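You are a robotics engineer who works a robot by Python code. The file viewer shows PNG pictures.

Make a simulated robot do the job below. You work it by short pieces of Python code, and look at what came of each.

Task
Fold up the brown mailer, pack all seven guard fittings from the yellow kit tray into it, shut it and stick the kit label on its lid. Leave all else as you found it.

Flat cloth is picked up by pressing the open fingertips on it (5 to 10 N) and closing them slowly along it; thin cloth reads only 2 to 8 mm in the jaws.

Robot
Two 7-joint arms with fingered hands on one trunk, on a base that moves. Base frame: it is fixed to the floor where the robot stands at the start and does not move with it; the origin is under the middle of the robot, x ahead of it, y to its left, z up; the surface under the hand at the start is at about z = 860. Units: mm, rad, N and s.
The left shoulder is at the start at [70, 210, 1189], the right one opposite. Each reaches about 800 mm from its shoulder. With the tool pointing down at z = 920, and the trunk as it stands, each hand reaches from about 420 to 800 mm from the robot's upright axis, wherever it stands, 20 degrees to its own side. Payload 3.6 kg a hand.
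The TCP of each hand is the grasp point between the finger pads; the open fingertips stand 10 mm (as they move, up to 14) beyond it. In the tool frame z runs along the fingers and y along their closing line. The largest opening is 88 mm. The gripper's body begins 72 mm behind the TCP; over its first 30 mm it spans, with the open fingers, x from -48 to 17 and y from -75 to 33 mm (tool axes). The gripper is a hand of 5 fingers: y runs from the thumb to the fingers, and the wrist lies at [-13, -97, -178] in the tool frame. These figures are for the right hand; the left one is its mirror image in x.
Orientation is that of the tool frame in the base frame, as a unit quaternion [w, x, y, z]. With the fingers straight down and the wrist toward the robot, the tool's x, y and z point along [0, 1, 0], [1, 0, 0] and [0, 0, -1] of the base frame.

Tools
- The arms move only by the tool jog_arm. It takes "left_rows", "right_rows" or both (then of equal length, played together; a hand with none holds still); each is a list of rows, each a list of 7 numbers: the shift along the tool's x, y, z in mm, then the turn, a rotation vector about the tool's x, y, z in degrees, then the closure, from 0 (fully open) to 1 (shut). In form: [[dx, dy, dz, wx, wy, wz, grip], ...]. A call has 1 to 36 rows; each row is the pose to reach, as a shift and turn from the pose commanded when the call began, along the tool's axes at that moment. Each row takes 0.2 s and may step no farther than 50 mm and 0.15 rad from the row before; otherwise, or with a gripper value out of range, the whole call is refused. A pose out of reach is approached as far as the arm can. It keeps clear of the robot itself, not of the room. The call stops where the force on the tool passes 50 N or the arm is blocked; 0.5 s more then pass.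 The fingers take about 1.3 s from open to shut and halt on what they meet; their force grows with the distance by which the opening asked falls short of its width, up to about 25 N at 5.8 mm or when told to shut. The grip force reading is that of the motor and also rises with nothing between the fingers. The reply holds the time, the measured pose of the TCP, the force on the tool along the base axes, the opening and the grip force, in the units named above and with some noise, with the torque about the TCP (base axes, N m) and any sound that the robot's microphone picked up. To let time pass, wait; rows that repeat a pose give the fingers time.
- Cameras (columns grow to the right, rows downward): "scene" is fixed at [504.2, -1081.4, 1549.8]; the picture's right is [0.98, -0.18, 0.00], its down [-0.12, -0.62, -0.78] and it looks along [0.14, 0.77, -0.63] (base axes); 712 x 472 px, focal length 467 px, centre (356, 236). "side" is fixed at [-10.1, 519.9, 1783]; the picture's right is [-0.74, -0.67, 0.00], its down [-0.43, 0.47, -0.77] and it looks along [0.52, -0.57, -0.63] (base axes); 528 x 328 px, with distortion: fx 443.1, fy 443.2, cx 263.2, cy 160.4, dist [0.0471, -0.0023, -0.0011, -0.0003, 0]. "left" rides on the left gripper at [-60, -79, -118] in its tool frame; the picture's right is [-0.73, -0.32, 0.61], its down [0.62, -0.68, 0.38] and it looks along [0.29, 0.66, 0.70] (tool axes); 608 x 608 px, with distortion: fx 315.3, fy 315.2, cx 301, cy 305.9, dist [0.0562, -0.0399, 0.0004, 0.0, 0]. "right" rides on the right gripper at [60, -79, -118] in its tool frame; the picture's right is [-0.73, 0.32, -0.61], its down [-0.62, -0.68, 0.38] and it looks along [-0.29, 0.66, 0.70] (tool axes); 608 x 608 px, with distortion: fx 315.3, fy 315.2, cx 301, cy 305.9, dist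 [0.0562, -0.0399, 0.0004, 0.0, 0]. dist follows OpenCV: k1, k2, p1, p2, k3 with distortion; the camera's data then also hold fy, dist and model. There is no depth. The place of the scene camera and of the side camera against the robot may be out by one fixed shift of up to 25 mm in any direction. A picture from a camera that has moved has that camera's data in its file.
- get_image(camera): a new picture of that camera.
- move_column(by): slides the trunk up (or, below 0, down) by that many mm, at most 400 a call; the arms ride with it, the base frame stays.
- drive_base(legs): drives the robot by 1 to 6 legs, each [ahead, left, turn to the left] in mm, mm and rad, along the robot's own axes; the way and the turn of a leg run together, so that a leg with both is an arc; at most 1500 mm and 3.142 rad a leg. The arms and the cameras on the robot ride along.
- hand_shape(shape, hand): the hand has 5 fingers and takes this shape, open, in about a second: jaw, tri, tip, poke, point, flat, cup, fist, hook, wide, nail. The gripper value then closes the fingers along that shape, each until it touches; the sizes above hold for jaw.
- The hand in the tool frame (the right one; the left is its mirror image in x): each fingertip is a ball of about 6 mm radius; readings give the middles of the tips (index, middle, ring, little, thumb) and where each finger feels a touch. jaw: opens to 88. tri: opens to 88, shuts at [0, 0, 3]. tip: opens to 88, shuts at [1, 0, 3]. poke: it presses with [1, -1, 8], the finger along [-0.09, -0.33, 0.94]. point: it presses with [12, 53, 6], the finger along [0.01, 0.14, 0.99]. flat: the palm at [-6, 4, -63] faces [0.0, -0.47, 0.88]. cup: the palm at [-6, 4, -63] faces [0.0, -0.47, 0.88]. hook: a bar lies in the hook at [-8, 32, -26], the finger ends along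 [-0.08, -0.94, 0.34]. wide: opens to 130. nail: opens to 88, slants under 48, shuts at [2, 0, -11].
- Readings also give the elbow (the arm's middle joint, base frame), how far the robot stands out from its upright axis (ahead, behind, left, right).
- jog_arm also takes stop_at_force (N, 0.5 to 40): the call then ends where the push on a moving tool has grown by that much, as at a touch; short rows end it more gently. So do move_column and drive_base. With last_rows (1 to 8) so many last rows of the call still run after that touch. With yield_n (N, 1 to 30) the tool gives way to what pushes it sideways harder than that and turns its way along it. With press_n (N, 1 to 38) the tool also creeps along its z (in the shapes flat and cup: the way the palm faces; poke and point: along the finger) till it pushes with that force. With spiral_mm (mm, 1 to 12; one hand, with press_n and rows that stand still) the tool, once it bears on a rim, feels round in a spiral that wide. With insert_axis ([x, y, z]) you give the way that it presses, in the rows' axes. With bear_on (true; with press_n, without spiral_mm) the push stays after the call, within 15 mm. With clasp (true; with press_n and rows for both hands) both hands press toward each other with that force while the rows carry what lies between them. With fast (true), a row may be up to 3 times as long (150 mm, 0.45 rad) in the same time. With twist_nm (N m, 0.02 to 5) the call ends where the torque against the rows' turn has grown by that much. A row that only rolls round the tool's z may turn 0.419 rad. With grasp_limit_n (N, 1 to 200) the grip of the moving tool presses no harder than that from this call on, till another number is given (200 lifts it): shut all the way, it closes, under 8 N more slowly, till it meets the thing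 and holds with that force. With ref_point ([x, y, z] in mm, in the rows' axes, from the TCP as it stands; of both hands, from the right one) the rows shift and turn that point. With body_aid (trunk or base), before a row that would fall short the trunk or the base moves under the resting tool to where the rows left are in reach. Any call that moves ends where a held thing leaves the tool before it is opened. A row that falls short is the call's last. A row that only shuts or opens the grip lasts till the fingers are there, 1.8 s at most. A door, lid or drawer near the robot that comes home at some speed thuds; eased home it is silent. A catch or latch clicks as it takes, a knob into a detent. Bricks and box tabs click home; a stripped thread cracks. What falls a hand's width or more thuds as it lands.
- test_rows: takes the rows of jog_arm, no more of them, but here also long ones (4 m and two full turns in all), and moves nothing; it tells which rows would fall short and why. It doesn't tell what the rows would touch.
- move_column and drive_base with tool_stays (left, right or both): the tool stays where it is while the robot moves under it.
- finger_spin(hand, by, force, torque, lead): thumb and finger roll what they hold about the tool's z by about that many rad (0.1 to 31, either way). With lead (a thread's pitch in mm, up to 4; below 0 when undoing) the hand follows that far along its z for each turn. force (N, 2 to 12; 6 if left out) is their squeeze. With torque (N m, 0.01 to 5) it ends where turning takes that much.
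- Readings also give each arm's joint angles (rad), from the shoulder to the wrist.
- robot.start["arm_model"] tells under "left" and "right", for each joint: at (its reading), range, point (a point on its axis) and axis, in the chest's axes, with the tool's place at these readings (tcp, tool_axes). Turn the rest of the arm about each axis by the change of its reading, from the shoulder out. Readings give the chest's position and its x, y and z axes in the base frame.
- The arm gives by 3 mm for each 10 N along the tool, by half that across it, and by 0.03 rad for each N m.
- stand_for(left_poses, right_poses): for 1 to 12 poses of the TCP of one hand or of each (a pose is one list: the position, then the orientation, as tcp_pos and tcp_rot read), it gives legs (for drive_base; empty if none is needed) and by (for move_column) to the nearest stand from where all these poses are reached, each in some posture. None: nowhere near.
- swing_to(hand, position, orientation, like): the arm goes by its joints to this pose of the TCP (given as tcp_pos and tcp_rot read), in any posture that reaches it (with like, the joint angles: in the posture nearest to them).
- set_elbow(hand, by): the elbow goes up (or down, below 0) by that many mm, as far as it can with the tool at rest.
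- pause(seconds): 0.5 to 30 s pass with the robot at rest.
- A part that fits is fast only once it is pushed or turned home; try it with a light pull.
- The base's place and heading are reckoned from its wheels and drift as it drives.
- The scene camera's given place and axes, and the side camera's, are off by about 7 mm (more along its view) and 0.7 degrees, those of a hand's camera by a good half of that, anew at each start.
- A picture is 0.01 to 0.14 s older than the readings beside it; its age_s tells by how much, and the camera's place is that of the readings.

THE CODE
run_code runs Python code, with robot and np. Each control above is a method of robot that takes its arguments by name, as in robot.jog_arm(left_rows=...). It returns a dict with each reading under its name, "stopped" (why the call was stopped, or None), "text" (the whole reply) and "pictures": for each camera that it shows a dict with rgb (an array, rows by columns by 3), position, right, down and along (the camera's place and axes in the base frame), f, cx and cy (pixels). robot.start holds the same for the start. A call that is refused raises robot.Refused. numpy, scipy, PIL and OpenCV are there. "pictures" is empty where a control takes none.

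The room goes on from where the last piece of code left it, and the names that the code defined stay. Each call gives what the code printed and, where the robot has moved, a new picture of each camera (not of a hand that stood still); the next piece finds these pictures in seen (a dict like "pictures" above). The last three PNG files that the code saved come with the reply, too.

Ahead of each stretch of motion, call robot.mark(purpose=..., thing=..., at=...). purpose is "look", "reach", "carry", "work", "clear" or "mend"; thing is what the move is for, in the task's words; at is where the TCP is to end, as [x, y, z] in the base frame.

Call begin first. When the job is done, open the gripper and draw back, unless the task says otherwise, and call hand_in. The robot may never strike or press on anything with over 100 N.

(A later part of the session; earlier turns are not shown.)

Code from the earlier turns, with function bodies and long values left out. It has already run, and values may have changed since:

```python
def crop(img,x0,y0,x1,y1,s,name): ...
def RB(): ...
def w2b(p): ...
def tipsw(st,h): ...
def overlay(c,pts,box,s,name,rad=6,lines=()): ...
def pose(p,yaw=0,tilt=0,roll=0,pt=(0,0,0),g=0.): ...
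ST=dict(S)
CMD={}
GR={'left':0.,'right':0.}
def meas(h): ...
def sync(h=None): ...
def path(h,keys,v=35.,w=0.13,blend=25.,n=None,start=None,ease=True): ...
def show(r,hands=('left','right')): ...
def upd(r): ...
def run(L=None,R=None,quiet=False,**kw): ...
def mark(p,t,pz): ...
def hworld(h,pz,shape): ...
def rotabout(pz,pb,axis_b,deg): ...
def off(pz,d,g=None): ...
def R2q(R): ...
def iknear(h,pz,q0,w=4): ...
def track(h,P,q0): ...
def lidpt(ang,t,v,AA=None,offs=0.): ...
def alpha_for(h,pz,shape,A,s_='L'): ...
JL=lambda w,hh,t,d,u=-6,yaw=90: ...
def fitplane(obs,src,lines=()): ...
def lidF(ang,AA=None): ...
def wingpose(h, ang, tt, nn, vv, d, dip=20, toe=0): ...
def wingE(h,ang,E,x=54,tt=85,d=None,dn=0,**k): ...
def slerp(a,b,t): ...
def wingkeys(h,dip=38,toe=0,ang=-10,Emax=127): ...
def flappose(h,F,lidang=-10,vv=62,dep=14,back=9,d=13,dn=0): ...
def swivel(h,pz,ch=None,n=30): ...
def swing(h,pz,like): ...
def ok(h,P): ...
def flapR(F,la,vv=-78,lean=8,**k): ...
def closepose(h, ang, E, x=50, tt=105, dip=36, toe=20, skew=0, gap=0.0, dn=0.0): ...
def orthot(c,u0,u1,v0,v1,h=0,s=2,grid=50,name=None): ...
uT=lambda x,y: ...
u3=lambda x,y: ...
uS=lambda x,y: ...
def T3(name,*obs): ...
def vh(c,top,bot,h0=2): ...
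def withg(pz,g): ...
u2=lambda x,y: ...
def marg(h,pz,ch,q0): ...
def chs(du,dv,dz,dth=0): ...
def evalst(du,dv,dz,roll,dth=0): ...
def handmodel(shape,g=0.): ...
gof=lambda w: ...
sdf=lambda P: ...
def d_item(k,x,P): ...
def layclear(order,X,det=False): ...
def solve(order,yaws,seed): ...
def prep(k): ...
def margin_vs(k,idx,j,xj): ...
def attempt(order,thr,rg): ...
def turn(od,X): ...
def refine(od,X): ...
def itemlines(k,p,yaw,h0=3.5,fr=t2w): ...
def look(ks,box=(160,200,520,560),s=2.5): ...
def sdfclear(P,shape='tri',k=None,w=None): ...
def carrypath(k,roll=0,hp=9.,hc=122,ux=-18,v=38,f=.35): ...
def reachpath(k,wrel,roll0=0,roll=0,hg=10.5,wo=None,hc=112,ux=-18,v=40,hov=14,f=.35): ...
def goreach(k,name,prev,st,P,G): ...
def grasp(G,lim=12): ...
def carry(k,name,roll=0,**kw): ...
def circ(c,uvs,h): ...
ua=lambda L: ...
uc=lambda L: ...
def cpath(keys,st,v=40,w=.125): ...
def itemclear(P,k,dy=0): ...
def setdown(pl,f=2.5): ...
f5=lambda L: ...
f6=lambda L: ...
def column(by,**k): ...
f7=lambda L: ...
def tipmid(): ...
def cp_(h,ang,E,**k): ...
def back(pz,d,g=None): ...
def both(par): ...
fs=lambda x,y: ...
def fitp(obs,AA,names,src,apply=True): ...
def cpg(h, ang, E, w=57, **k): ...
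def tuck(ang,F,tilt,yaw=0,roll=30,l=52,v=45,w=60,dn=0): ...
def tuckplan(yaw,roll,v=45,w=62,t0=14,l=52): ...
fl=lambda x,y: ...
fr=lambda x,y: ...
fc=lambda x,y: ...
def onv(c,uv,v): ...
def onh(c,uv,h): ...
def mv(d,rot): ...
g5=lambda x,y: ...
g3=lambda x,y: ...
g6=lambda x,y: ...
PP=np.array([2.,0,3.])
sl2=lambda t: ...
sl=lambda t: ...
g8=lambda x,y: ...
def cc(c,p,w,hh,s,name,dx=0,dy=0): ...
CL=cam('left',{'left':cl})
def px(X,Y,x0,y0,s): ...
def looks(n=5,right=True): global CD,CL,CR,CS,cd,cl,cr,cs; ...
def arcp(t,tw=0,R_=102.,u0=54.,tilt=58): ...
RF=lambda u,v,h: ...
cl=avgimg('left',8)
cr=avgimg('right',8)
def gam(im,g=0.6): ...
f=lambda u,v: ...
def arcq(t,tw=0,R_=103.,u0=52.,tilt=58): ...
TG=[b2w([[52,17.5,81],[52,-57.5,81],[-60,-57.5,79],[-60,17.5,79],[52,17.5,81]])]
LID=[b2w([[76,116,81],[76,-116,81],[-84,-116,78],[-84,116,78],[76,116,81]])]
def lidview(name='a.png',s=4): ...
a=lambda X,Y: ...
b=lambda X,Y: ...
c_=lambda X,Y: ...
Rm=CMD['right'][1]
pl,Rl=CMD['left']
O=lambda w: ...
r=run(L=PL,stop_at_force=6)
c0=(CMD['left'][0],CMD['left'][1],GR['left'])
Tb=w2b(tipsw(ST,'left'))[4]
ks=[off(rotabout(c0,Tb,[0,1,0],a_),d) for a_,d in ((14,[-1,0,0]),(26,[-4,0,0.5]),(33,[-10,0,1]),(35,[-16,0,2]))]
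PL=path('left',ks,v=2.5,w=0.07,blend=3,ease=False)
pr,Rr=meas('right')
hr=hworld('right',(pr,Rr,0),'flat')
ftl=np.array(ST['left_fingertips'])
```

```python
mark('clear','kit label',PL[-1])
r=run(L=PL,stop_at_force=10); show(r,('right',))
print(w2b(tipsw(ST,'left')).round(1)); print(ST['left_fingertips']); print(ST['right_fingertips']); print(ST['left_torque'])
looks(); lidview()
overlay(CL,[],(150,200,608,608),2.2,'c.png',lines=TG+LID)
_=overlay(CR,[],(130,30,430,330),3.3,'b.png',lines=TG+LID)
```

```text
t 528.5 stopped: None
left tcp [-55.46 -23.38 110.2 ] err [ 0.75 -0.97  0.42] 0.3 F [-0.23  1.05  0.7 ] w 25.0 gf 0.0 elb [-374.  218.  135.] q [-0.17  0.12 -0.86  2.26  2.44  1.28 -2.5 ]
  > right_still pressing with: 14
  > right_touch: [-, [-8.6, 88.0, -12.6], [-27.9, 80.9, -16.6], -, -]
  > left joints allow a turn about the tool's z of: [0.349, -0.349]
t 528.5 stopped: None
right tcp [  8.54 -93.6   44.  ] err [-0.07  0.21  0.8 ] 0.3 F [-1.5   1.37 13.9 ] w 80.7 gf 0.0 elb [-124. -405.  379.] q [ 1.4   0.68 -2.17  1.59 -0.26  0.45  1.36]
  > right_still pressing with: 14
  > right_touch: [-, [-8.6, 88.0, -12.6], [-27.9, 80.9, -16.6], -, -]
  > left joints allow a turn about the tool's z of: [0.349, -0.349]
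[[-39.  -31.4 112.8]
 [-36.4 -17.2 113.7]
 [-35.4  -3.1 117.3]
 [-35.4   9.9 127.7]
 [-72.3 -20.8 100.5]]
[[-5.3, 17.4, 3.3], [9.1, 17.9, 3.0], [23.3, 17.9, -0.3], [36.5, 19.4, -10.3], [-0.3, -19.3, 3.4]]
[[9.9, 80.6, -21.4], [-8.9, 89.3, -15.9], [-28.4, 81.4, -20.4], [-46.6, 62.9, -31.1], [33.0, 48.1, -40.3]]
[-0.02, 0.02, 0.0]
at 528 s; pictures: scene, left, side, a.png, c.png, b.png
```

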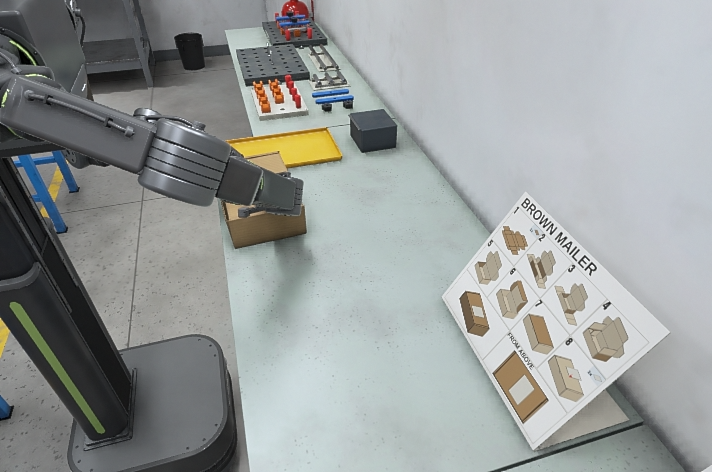

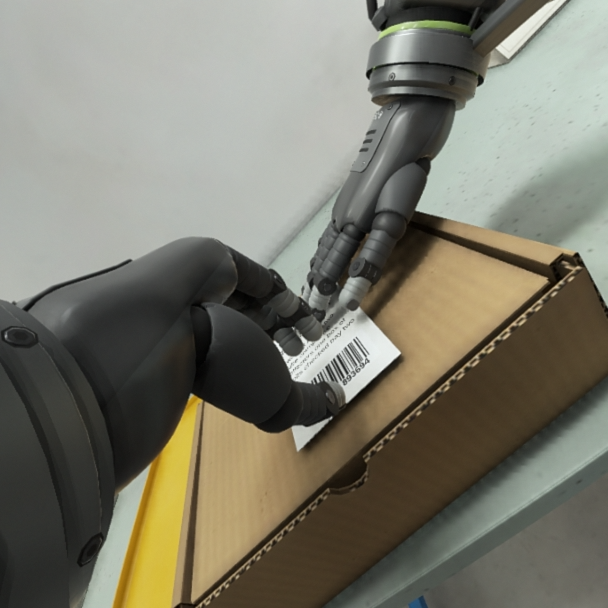

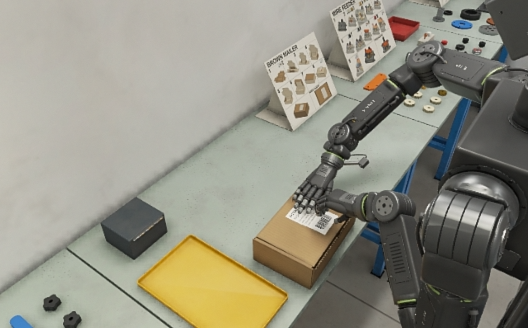

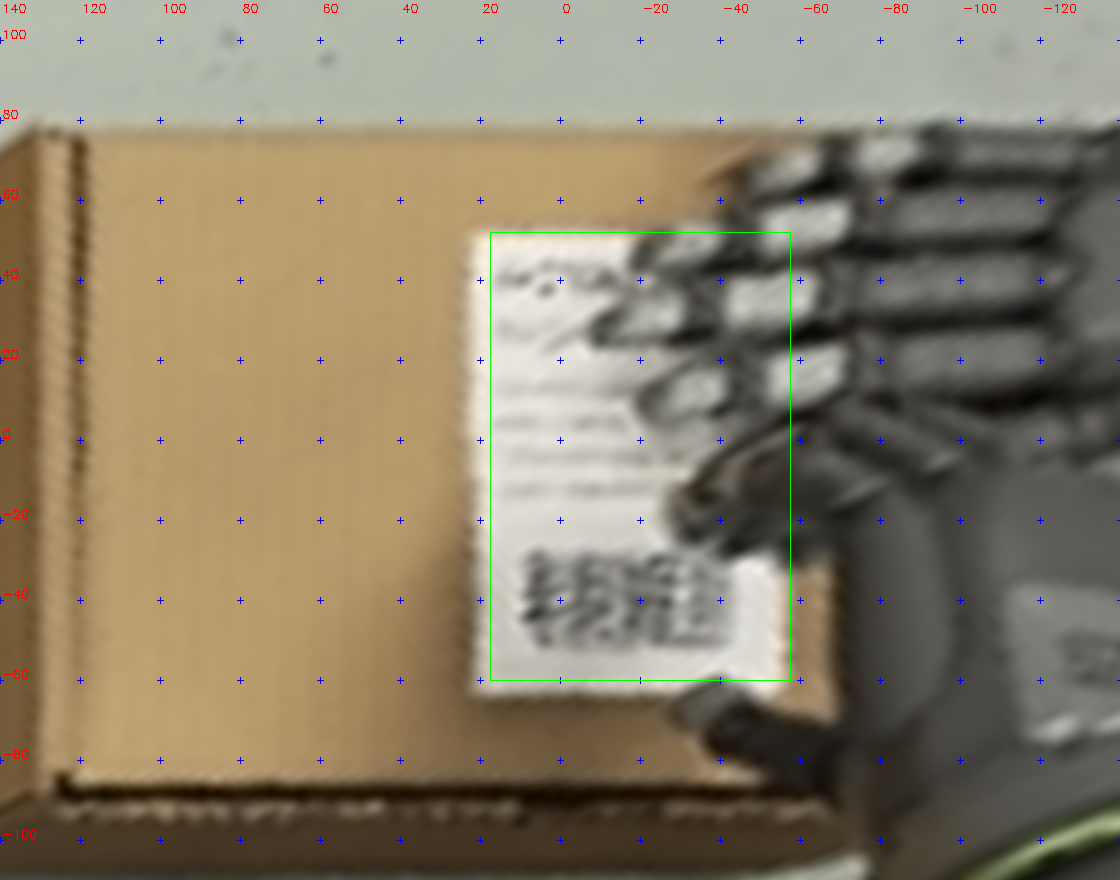

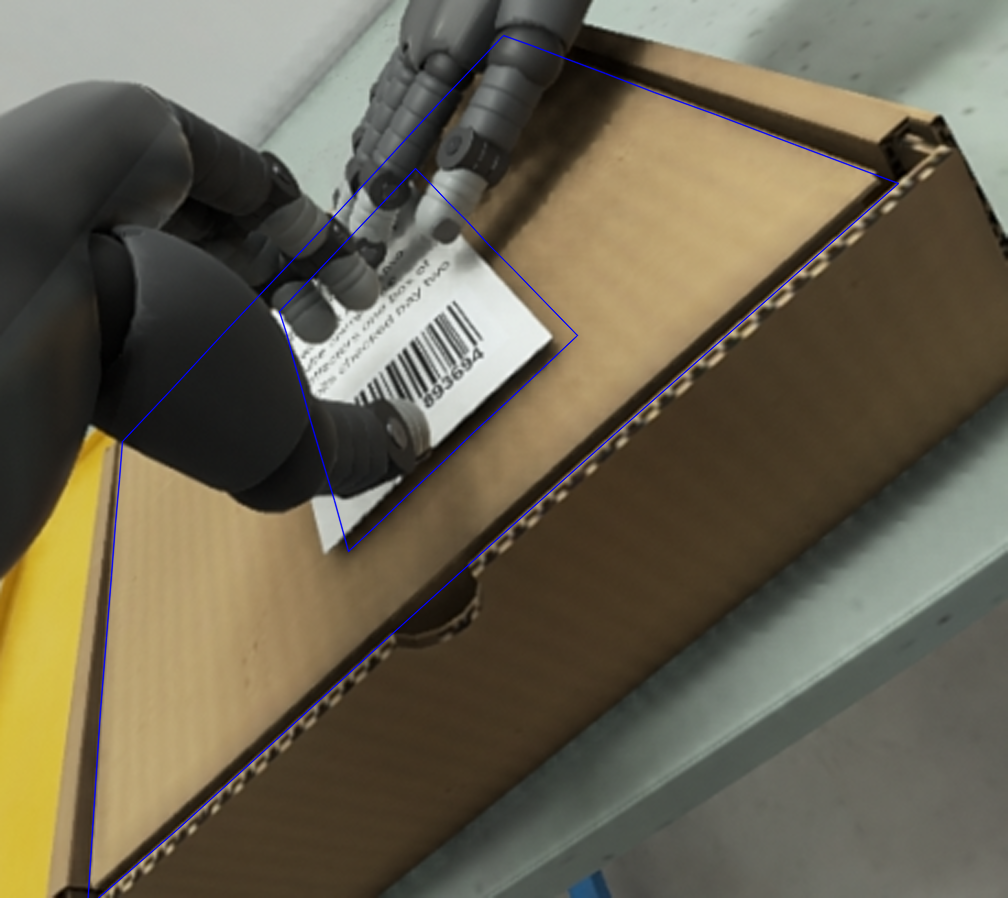

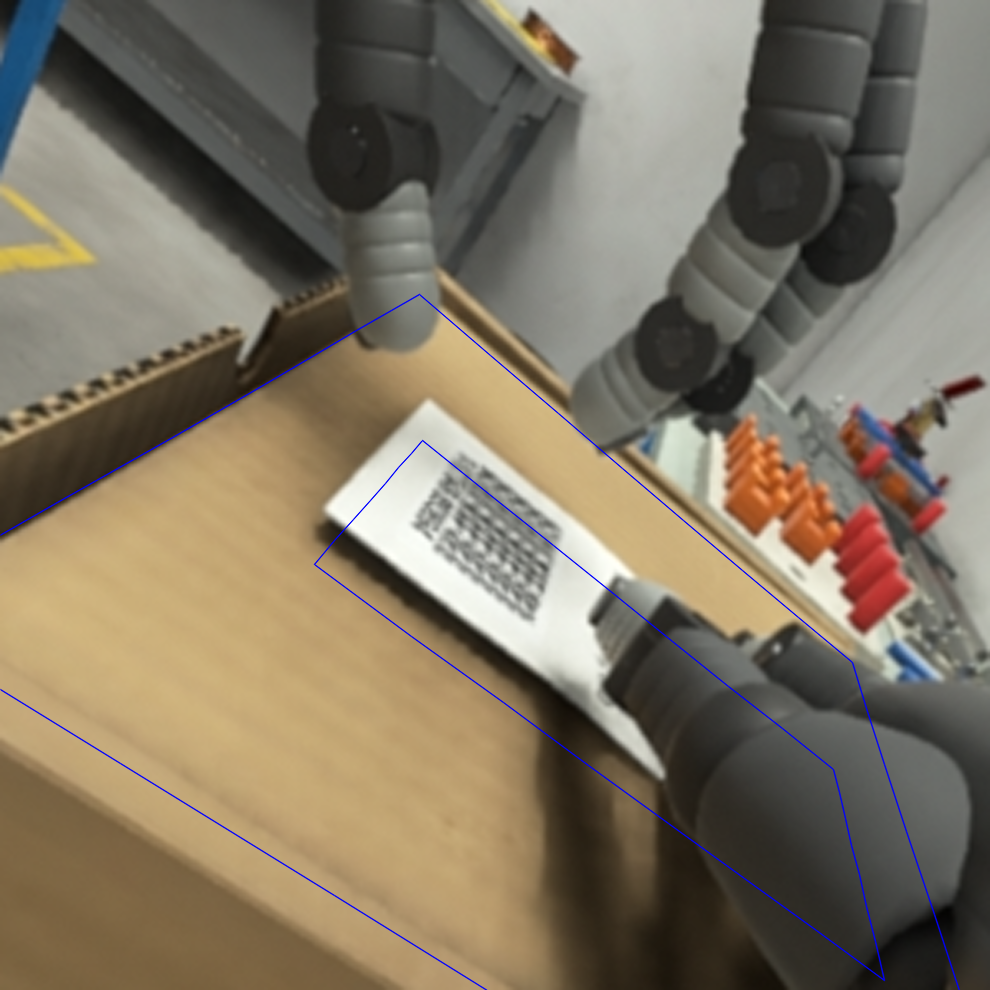

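```python
A3=pose([-45,25,122],-10,tilt=23,pt=PP,g=gof(14))
A4=pose([-10,92,112],-15,tilt=22,pt=PP,g=1)
A5=pose([-8,98,92],-15,tilt=22,pt=PP,g=1)
PL=path('left',[A3,A4,A5],v=20,blend=18)
print(len(PL),ok('left',PL+[off(A5,[0,0,-12])]))
pr,Rr=meas('right'); hr=hworld('right',(pr,Rr,0),'flat')
print([round(float(min((np.linalg.norm(a[0][:,None]-b[0][None],axis=2)-a[1][:,None]-b[1][None]).min() for a in hworld('left',p,'jaw').values() for b in hr.values()))) for p in PL])
print([round(float(min((v[0][:,2]-v[1]).min() for v in hworld('left',p,'jaw').values()))) for p in PL])
hl=hworld('left',A5,'jaw')
for uv in ((26,15),(-30,15)):
    hr=hworld('right',RF(*uv,85),'flat')
    print(min((np.linalg.norm(a[0][:,None]-b[0][None],axis=2)-a[1][:,None]-b[1][None]).min() for a in hl.values() for b in hr.values()))
```

```text
9 True
[31, 46, 53, 59, 67, 77, 88, 93, 93]
[101, 106, 111, 112, 111, 109, 106, 95, 87]
65.89841425789204
65.95874009950616
at 528 s; pictures: scene, side
```

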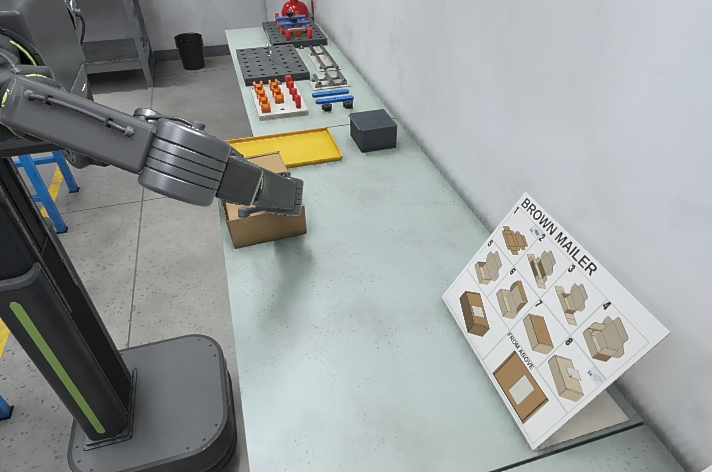

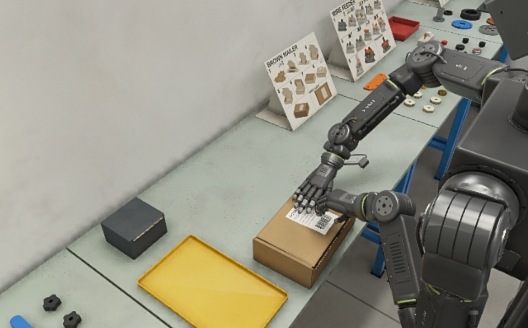

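```python
mark('reach','brown mailer',off(A5,[0,0,-6]))
r=run(L=PL,quiet=True)
Rl=CMD['left'][1]
r=robot.jog_arm(left_rows=[[0,0,0,0,0,0,1]]*6,press_n=7,insert_axis=[float(x) for x in Rl.T@np.array([0,0,-1.])],bear_on=True); upd(r); sync('left'); show(r,('left',))
print(w2b(tipsw(ST,'left')).round(1))
def wipe(pts,N,step=6.):
    # pts: way of the right fingertips in the box frame (du,dv), from where they stand
    Rr=meas('right')[1]; Q=np.r_[[[0,0]],np.array(pts,float)]
    s=np.r_[0,np.cumsum(np.linalg.norm(np.diff(Q,axis=0),axis=1))]; n=max(2,int(np.ceil(s[-1]/step)))
    t=np.linspace(0,s[-1],n+1)[1:]
    rows=[[float(x) for x in Rr.T@RB()@np.array([np.interp(k,s,Q[:,0]),np.interp(k,s,Q[:,1]),0])]+[0,0,0,0] for k in t]
    r=robot.jog_arm(right_rows=rows,press_n=N,insert_axis=[float(x) for x in Rr.T@np.array([0,0,-1.])]); upd(r); sync('right'); show(r,('right',))
    print(w2b(tipsw(ST,'right')).round(1)); return r
pr=meas('right'); mark('work','kit label',(pr[0]+RB()@np.array([-14,0,0.]),pr[1],0))
r=wipe([[-14,0]],10,step=3.5)
looks(); lidview()
overlay(CL,[],(150,200,608,608),2.2,'c.png',lines=TG+LID)
_=overlay(CR,[],(130,30,430,330),3.3,'b.png',lines=TG+LID)
```

```text
t 532.5 stopped: None
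left tcp [-10.54  96.15  87.7 ] err [0. 0. 0.] 0.0 F [-0.66  1.53  7.3 ] w 0.0 gf 8.4 elb [-285.  414.  218.] q [ 0.13  0.83 -0.94  2.31  2.82  1.06 -2.01]
  > left_mean force: [-0.83, 0.65, 3.27]
  > left_still pressing with: 7
  > left_touch: [-, -, -, -, [-0.4, -0.9, 5.7]]
  > right_mean force: [-0.89, 0.89, 13.9]
  > right_still pressing with: 14
  > right_touch: [-, [-9.4, 88.1, -13.1], [-27.6, 80.7, -17.2], -, -]
  > left joints allow a turn about the tool's z of: [0.175, -1.047]
[[ -7.3  90.3  85.7]
 [ -5.1 104.9  85.7]
 [ -1.2 118.   88.3]
 [ -0.8 131.3  99. ]
 [-11.2  97.1  86.9]]
t 533.9 stopped: None
right tcp [ -2.11 -93.03  46.3 ] err [0. 0. 0.] 0.0 F [ 6.48  1.76 11.6 ] w 80.7 gf 0.1 elb [-127. -407.  386.] q [ 1.41  0.7  -2.19  1.66 -0.27  0.4   1.38]
  > left_still pressing with: 7
  > left_touch: [-, -, -, -, [-1.5, -1.4, 6.3]]
  > right_touch: [-, [-13.7, 87.8, -12.9], [-29.8, 81.1, -15.0], -, -]
  > right joints allow a turn about the tool's z of: [2.967, -4.712]
[[ -2.3 -20.8  89.2]
 [ 21.7 -13.2  84. ]
 [ 37.6 -24.4  84.4]
 [ 52.4 -45.5  89.5]
 [-27.8 -55.  100.4]]
at 534 s; pictures: scene, right, left, side, a.png, c.png, b.png
```

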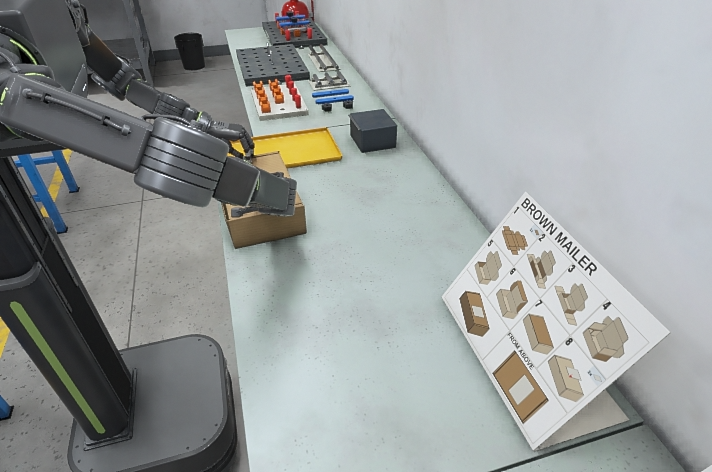

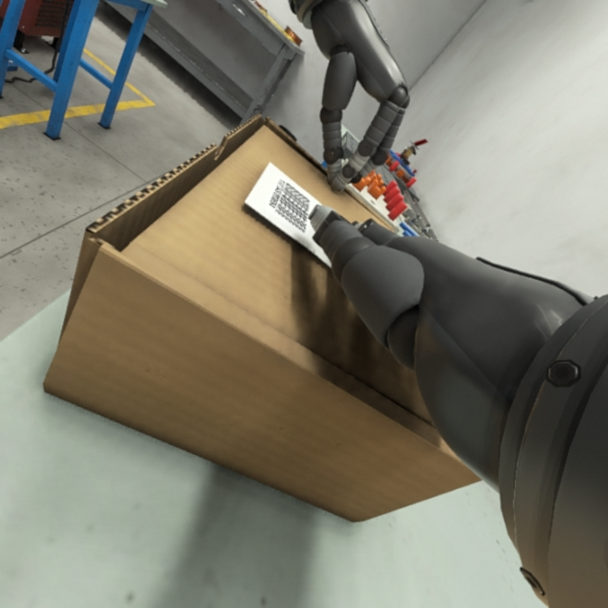

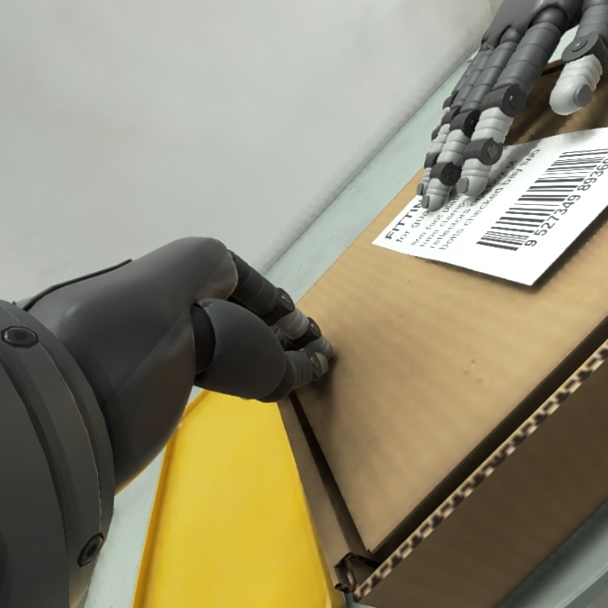

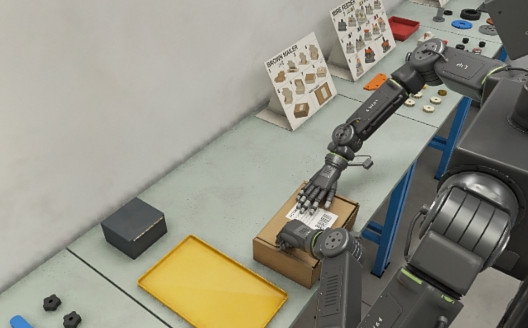

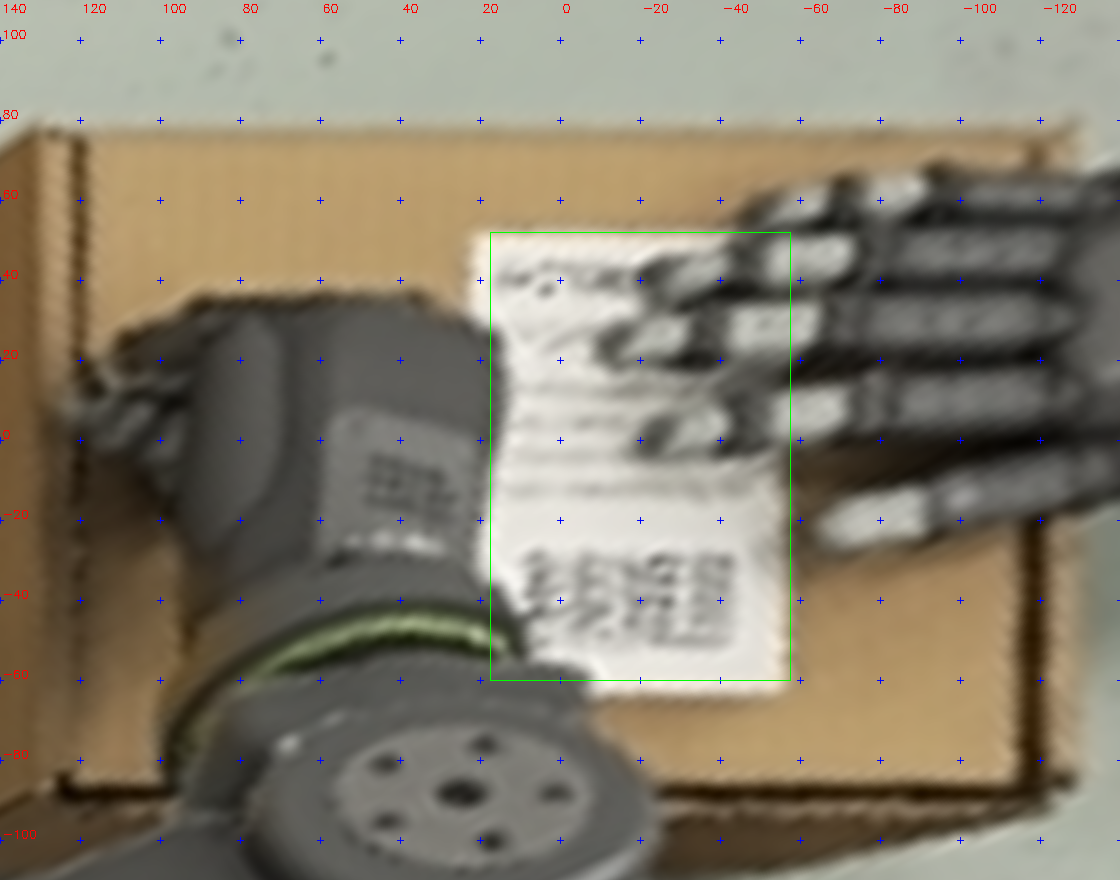

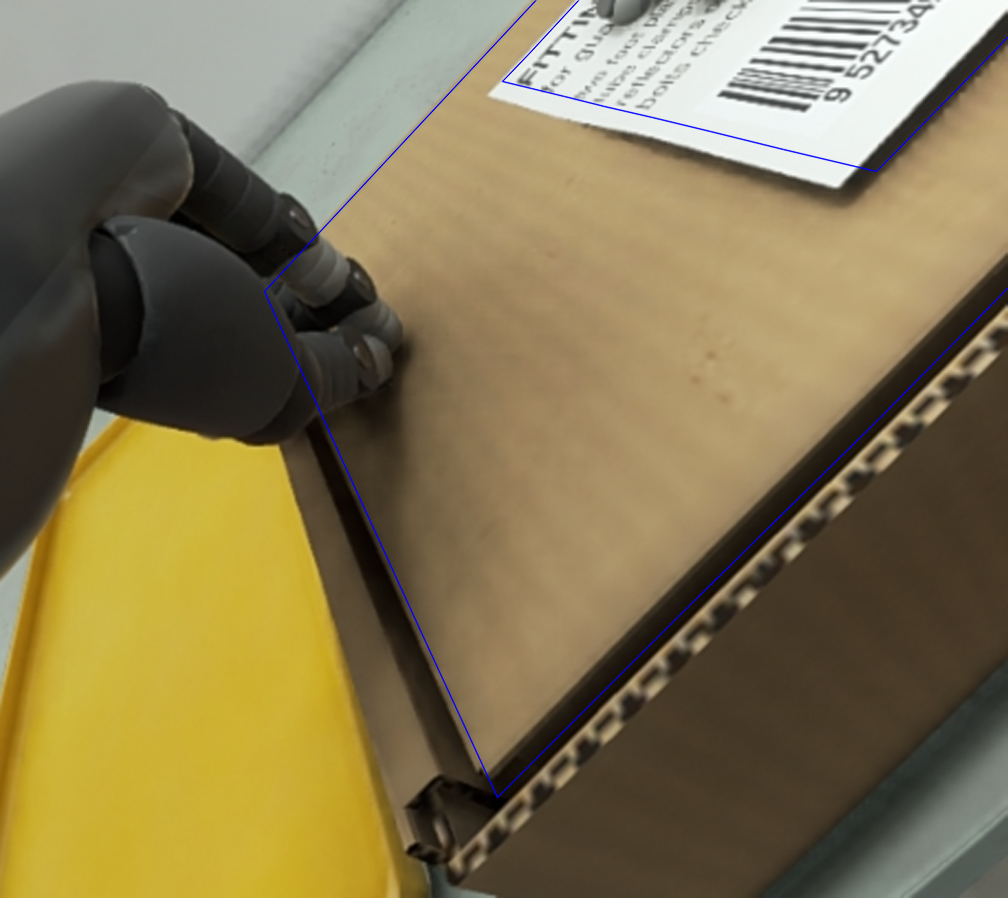

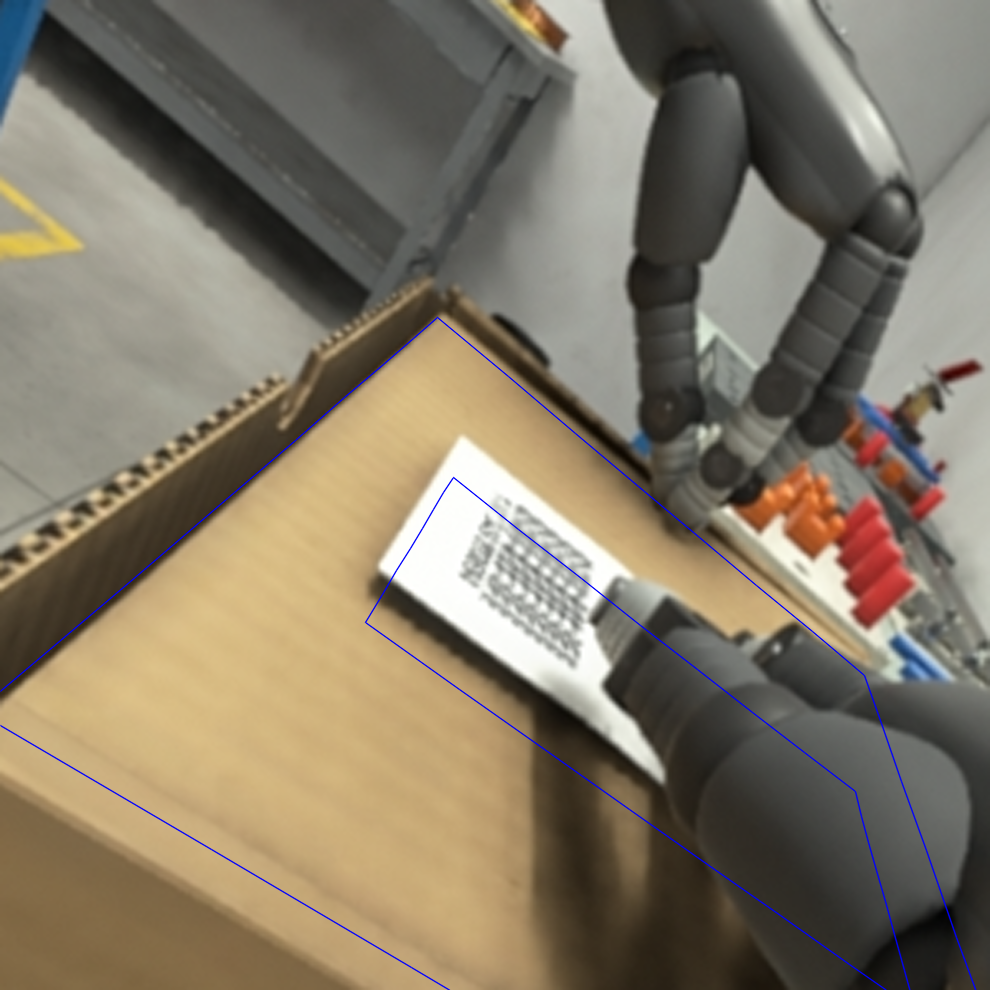

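```python
pr=meas('right'); mark('work','kit label',(pr[0]+RB()@np.array([-70,0,0.]),pr[1],0))
r=wipe([[-70,0]],11,step=5)
looks(); lidview()
crop(cl['rgb'],340,60,608,330,3.7,'c.png')
crop(cr['rgb'],200,120,500,380,3.4,'b.png')
```

```text
t 537.4 stopped: None
right tcp [-71.34 -95.35  43.6 ] err [0. 0. 0.] 0.0 F [3.91 0.36 8.9 ] w 80.7 gf 0.1 elb [-152. -433.  388.] q [ 1.42  0.81 -2.28  1.91 -0.33  0.22  1.36]
  > left_still pressing with: 7
  > left_touch: [-, -, -, -, [-0.9, -0.6, 7.3]]
  > right_touch: [-, [-9.7, 88.5, -12.9], [-27.7, 80.8, -17.2], -, -]
  > right joints allow a turn about the tool's z of: [2.443, -4.538]
[[-71.6 -22.8  86. ]
 [-51.9 -15.4  82.4]
 [-34.8 -24.7  83.1]
 [-16.8 -47.3  86.2]
 [-96.9 -57.1  97.5]]
at 537 s; pictures: scene, right, side, a.png, c.png, b.png
```

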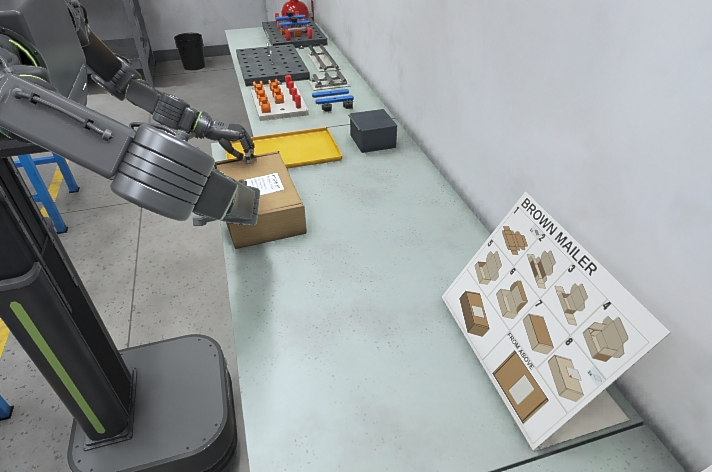

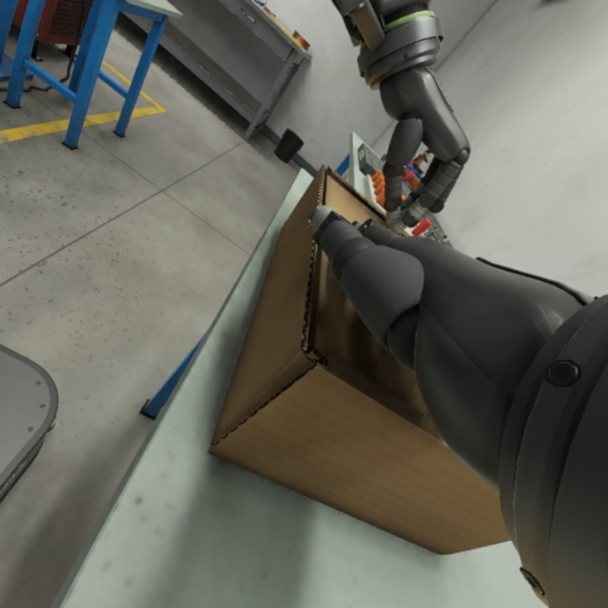

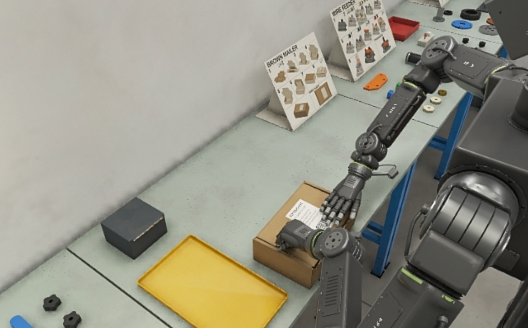

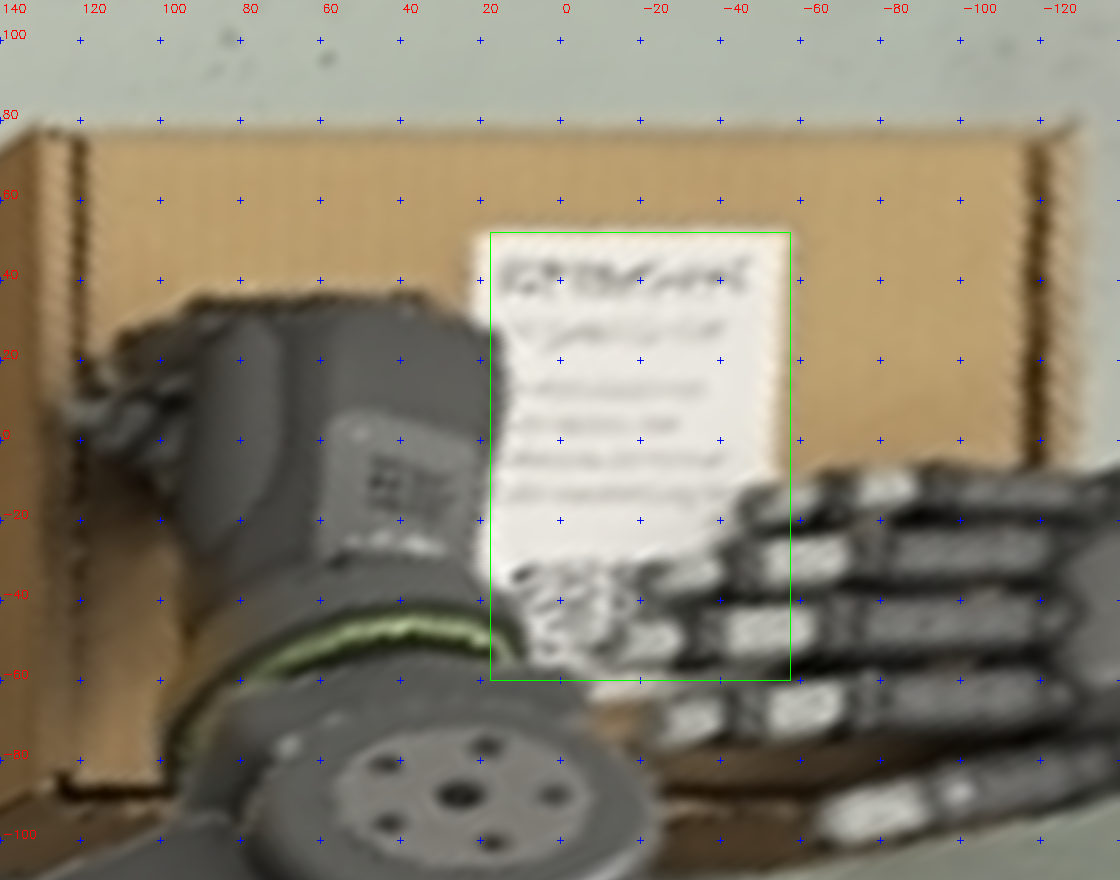

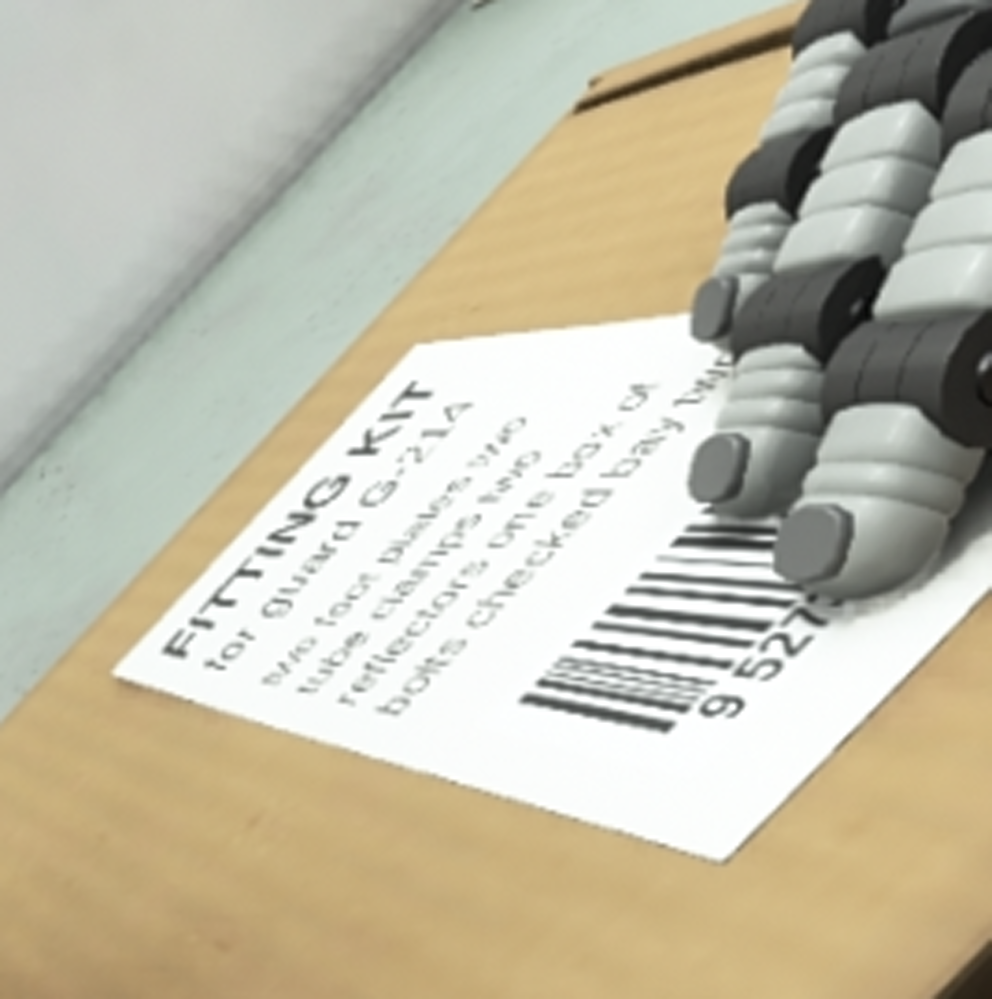

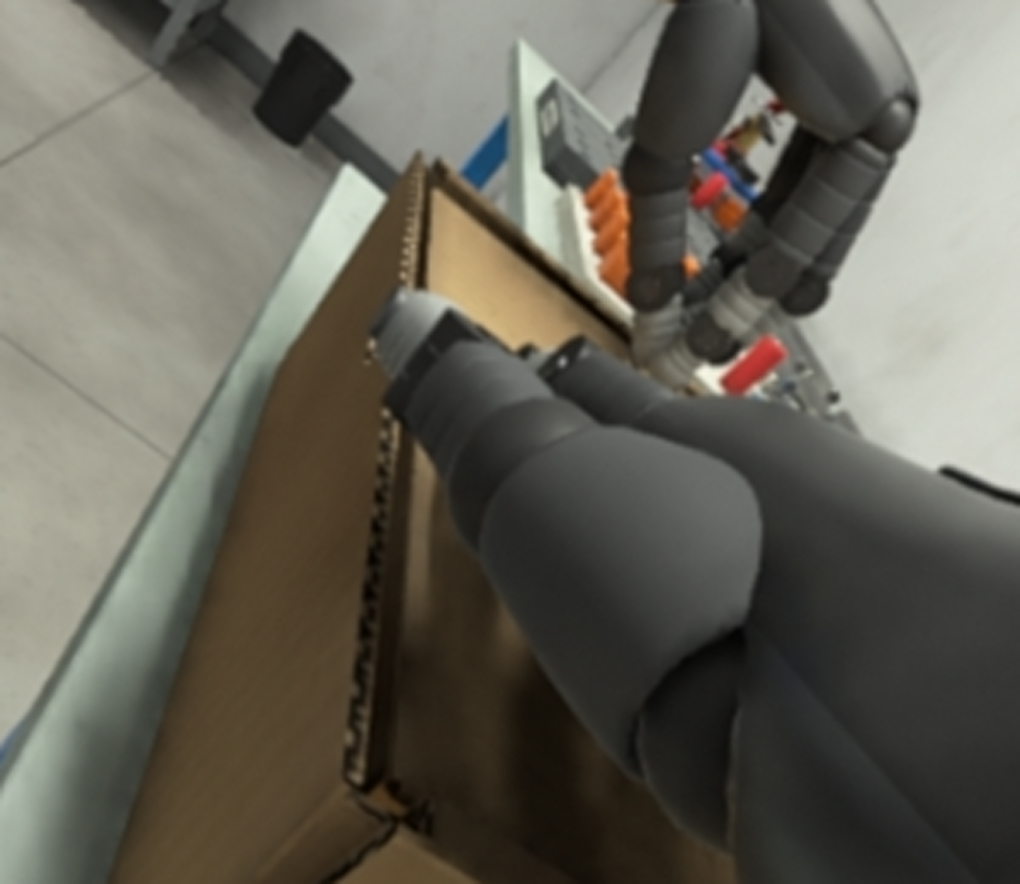

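```python
pr=meas('right'); mark('work','kit label',(pr[0]+RB()@np.array([-2,-22,0.]),pr[1],0))
r=wipe([[2,20],[9,27],[92,27],[99,20],[99,-15],[92,-22],[-1,-22]],9,step=8.5)
looks(); lidview()
crop(cl['rgb'],340,60,608,330,3.7,'c.png')
crop(cr['rgb'],150,120,500,480,2.8,'b.png')
```

```text
t 544.2 stopped: None
right tcp [ -73.45 -116.49   44.5 ] err [0. 0. 0.] 0.0 F [ 4.01 -0.26  6.8 ] w 80.7 gf 0.0 elb [-162. -443.  391.] q [ 1.45  0.86 -2.3   1.91 -0.33  0.27  1.33]
  > left_still pressing with: 7
  > left_touch: [-, -, -, -, [-0.8, 1.0, 4.6]]
  > right_touch: [-, [-9.4, 88.4, -12.5], [-28.8, 79.6, -16.1], -, -]
  > right joints allow a turn about the tool's z of: [2.443, -4.538]
[[-74.  -43.8  86.6]
 [-54.4 -36.1  82.3]
 [-38.1 -46.2  82.8]
 [-18.4 -66.5  87.1]
 [-99.2 -78.1  98.3]]
at 544 s; pictures: scene, right, side, a.png, c.png, b.png
```

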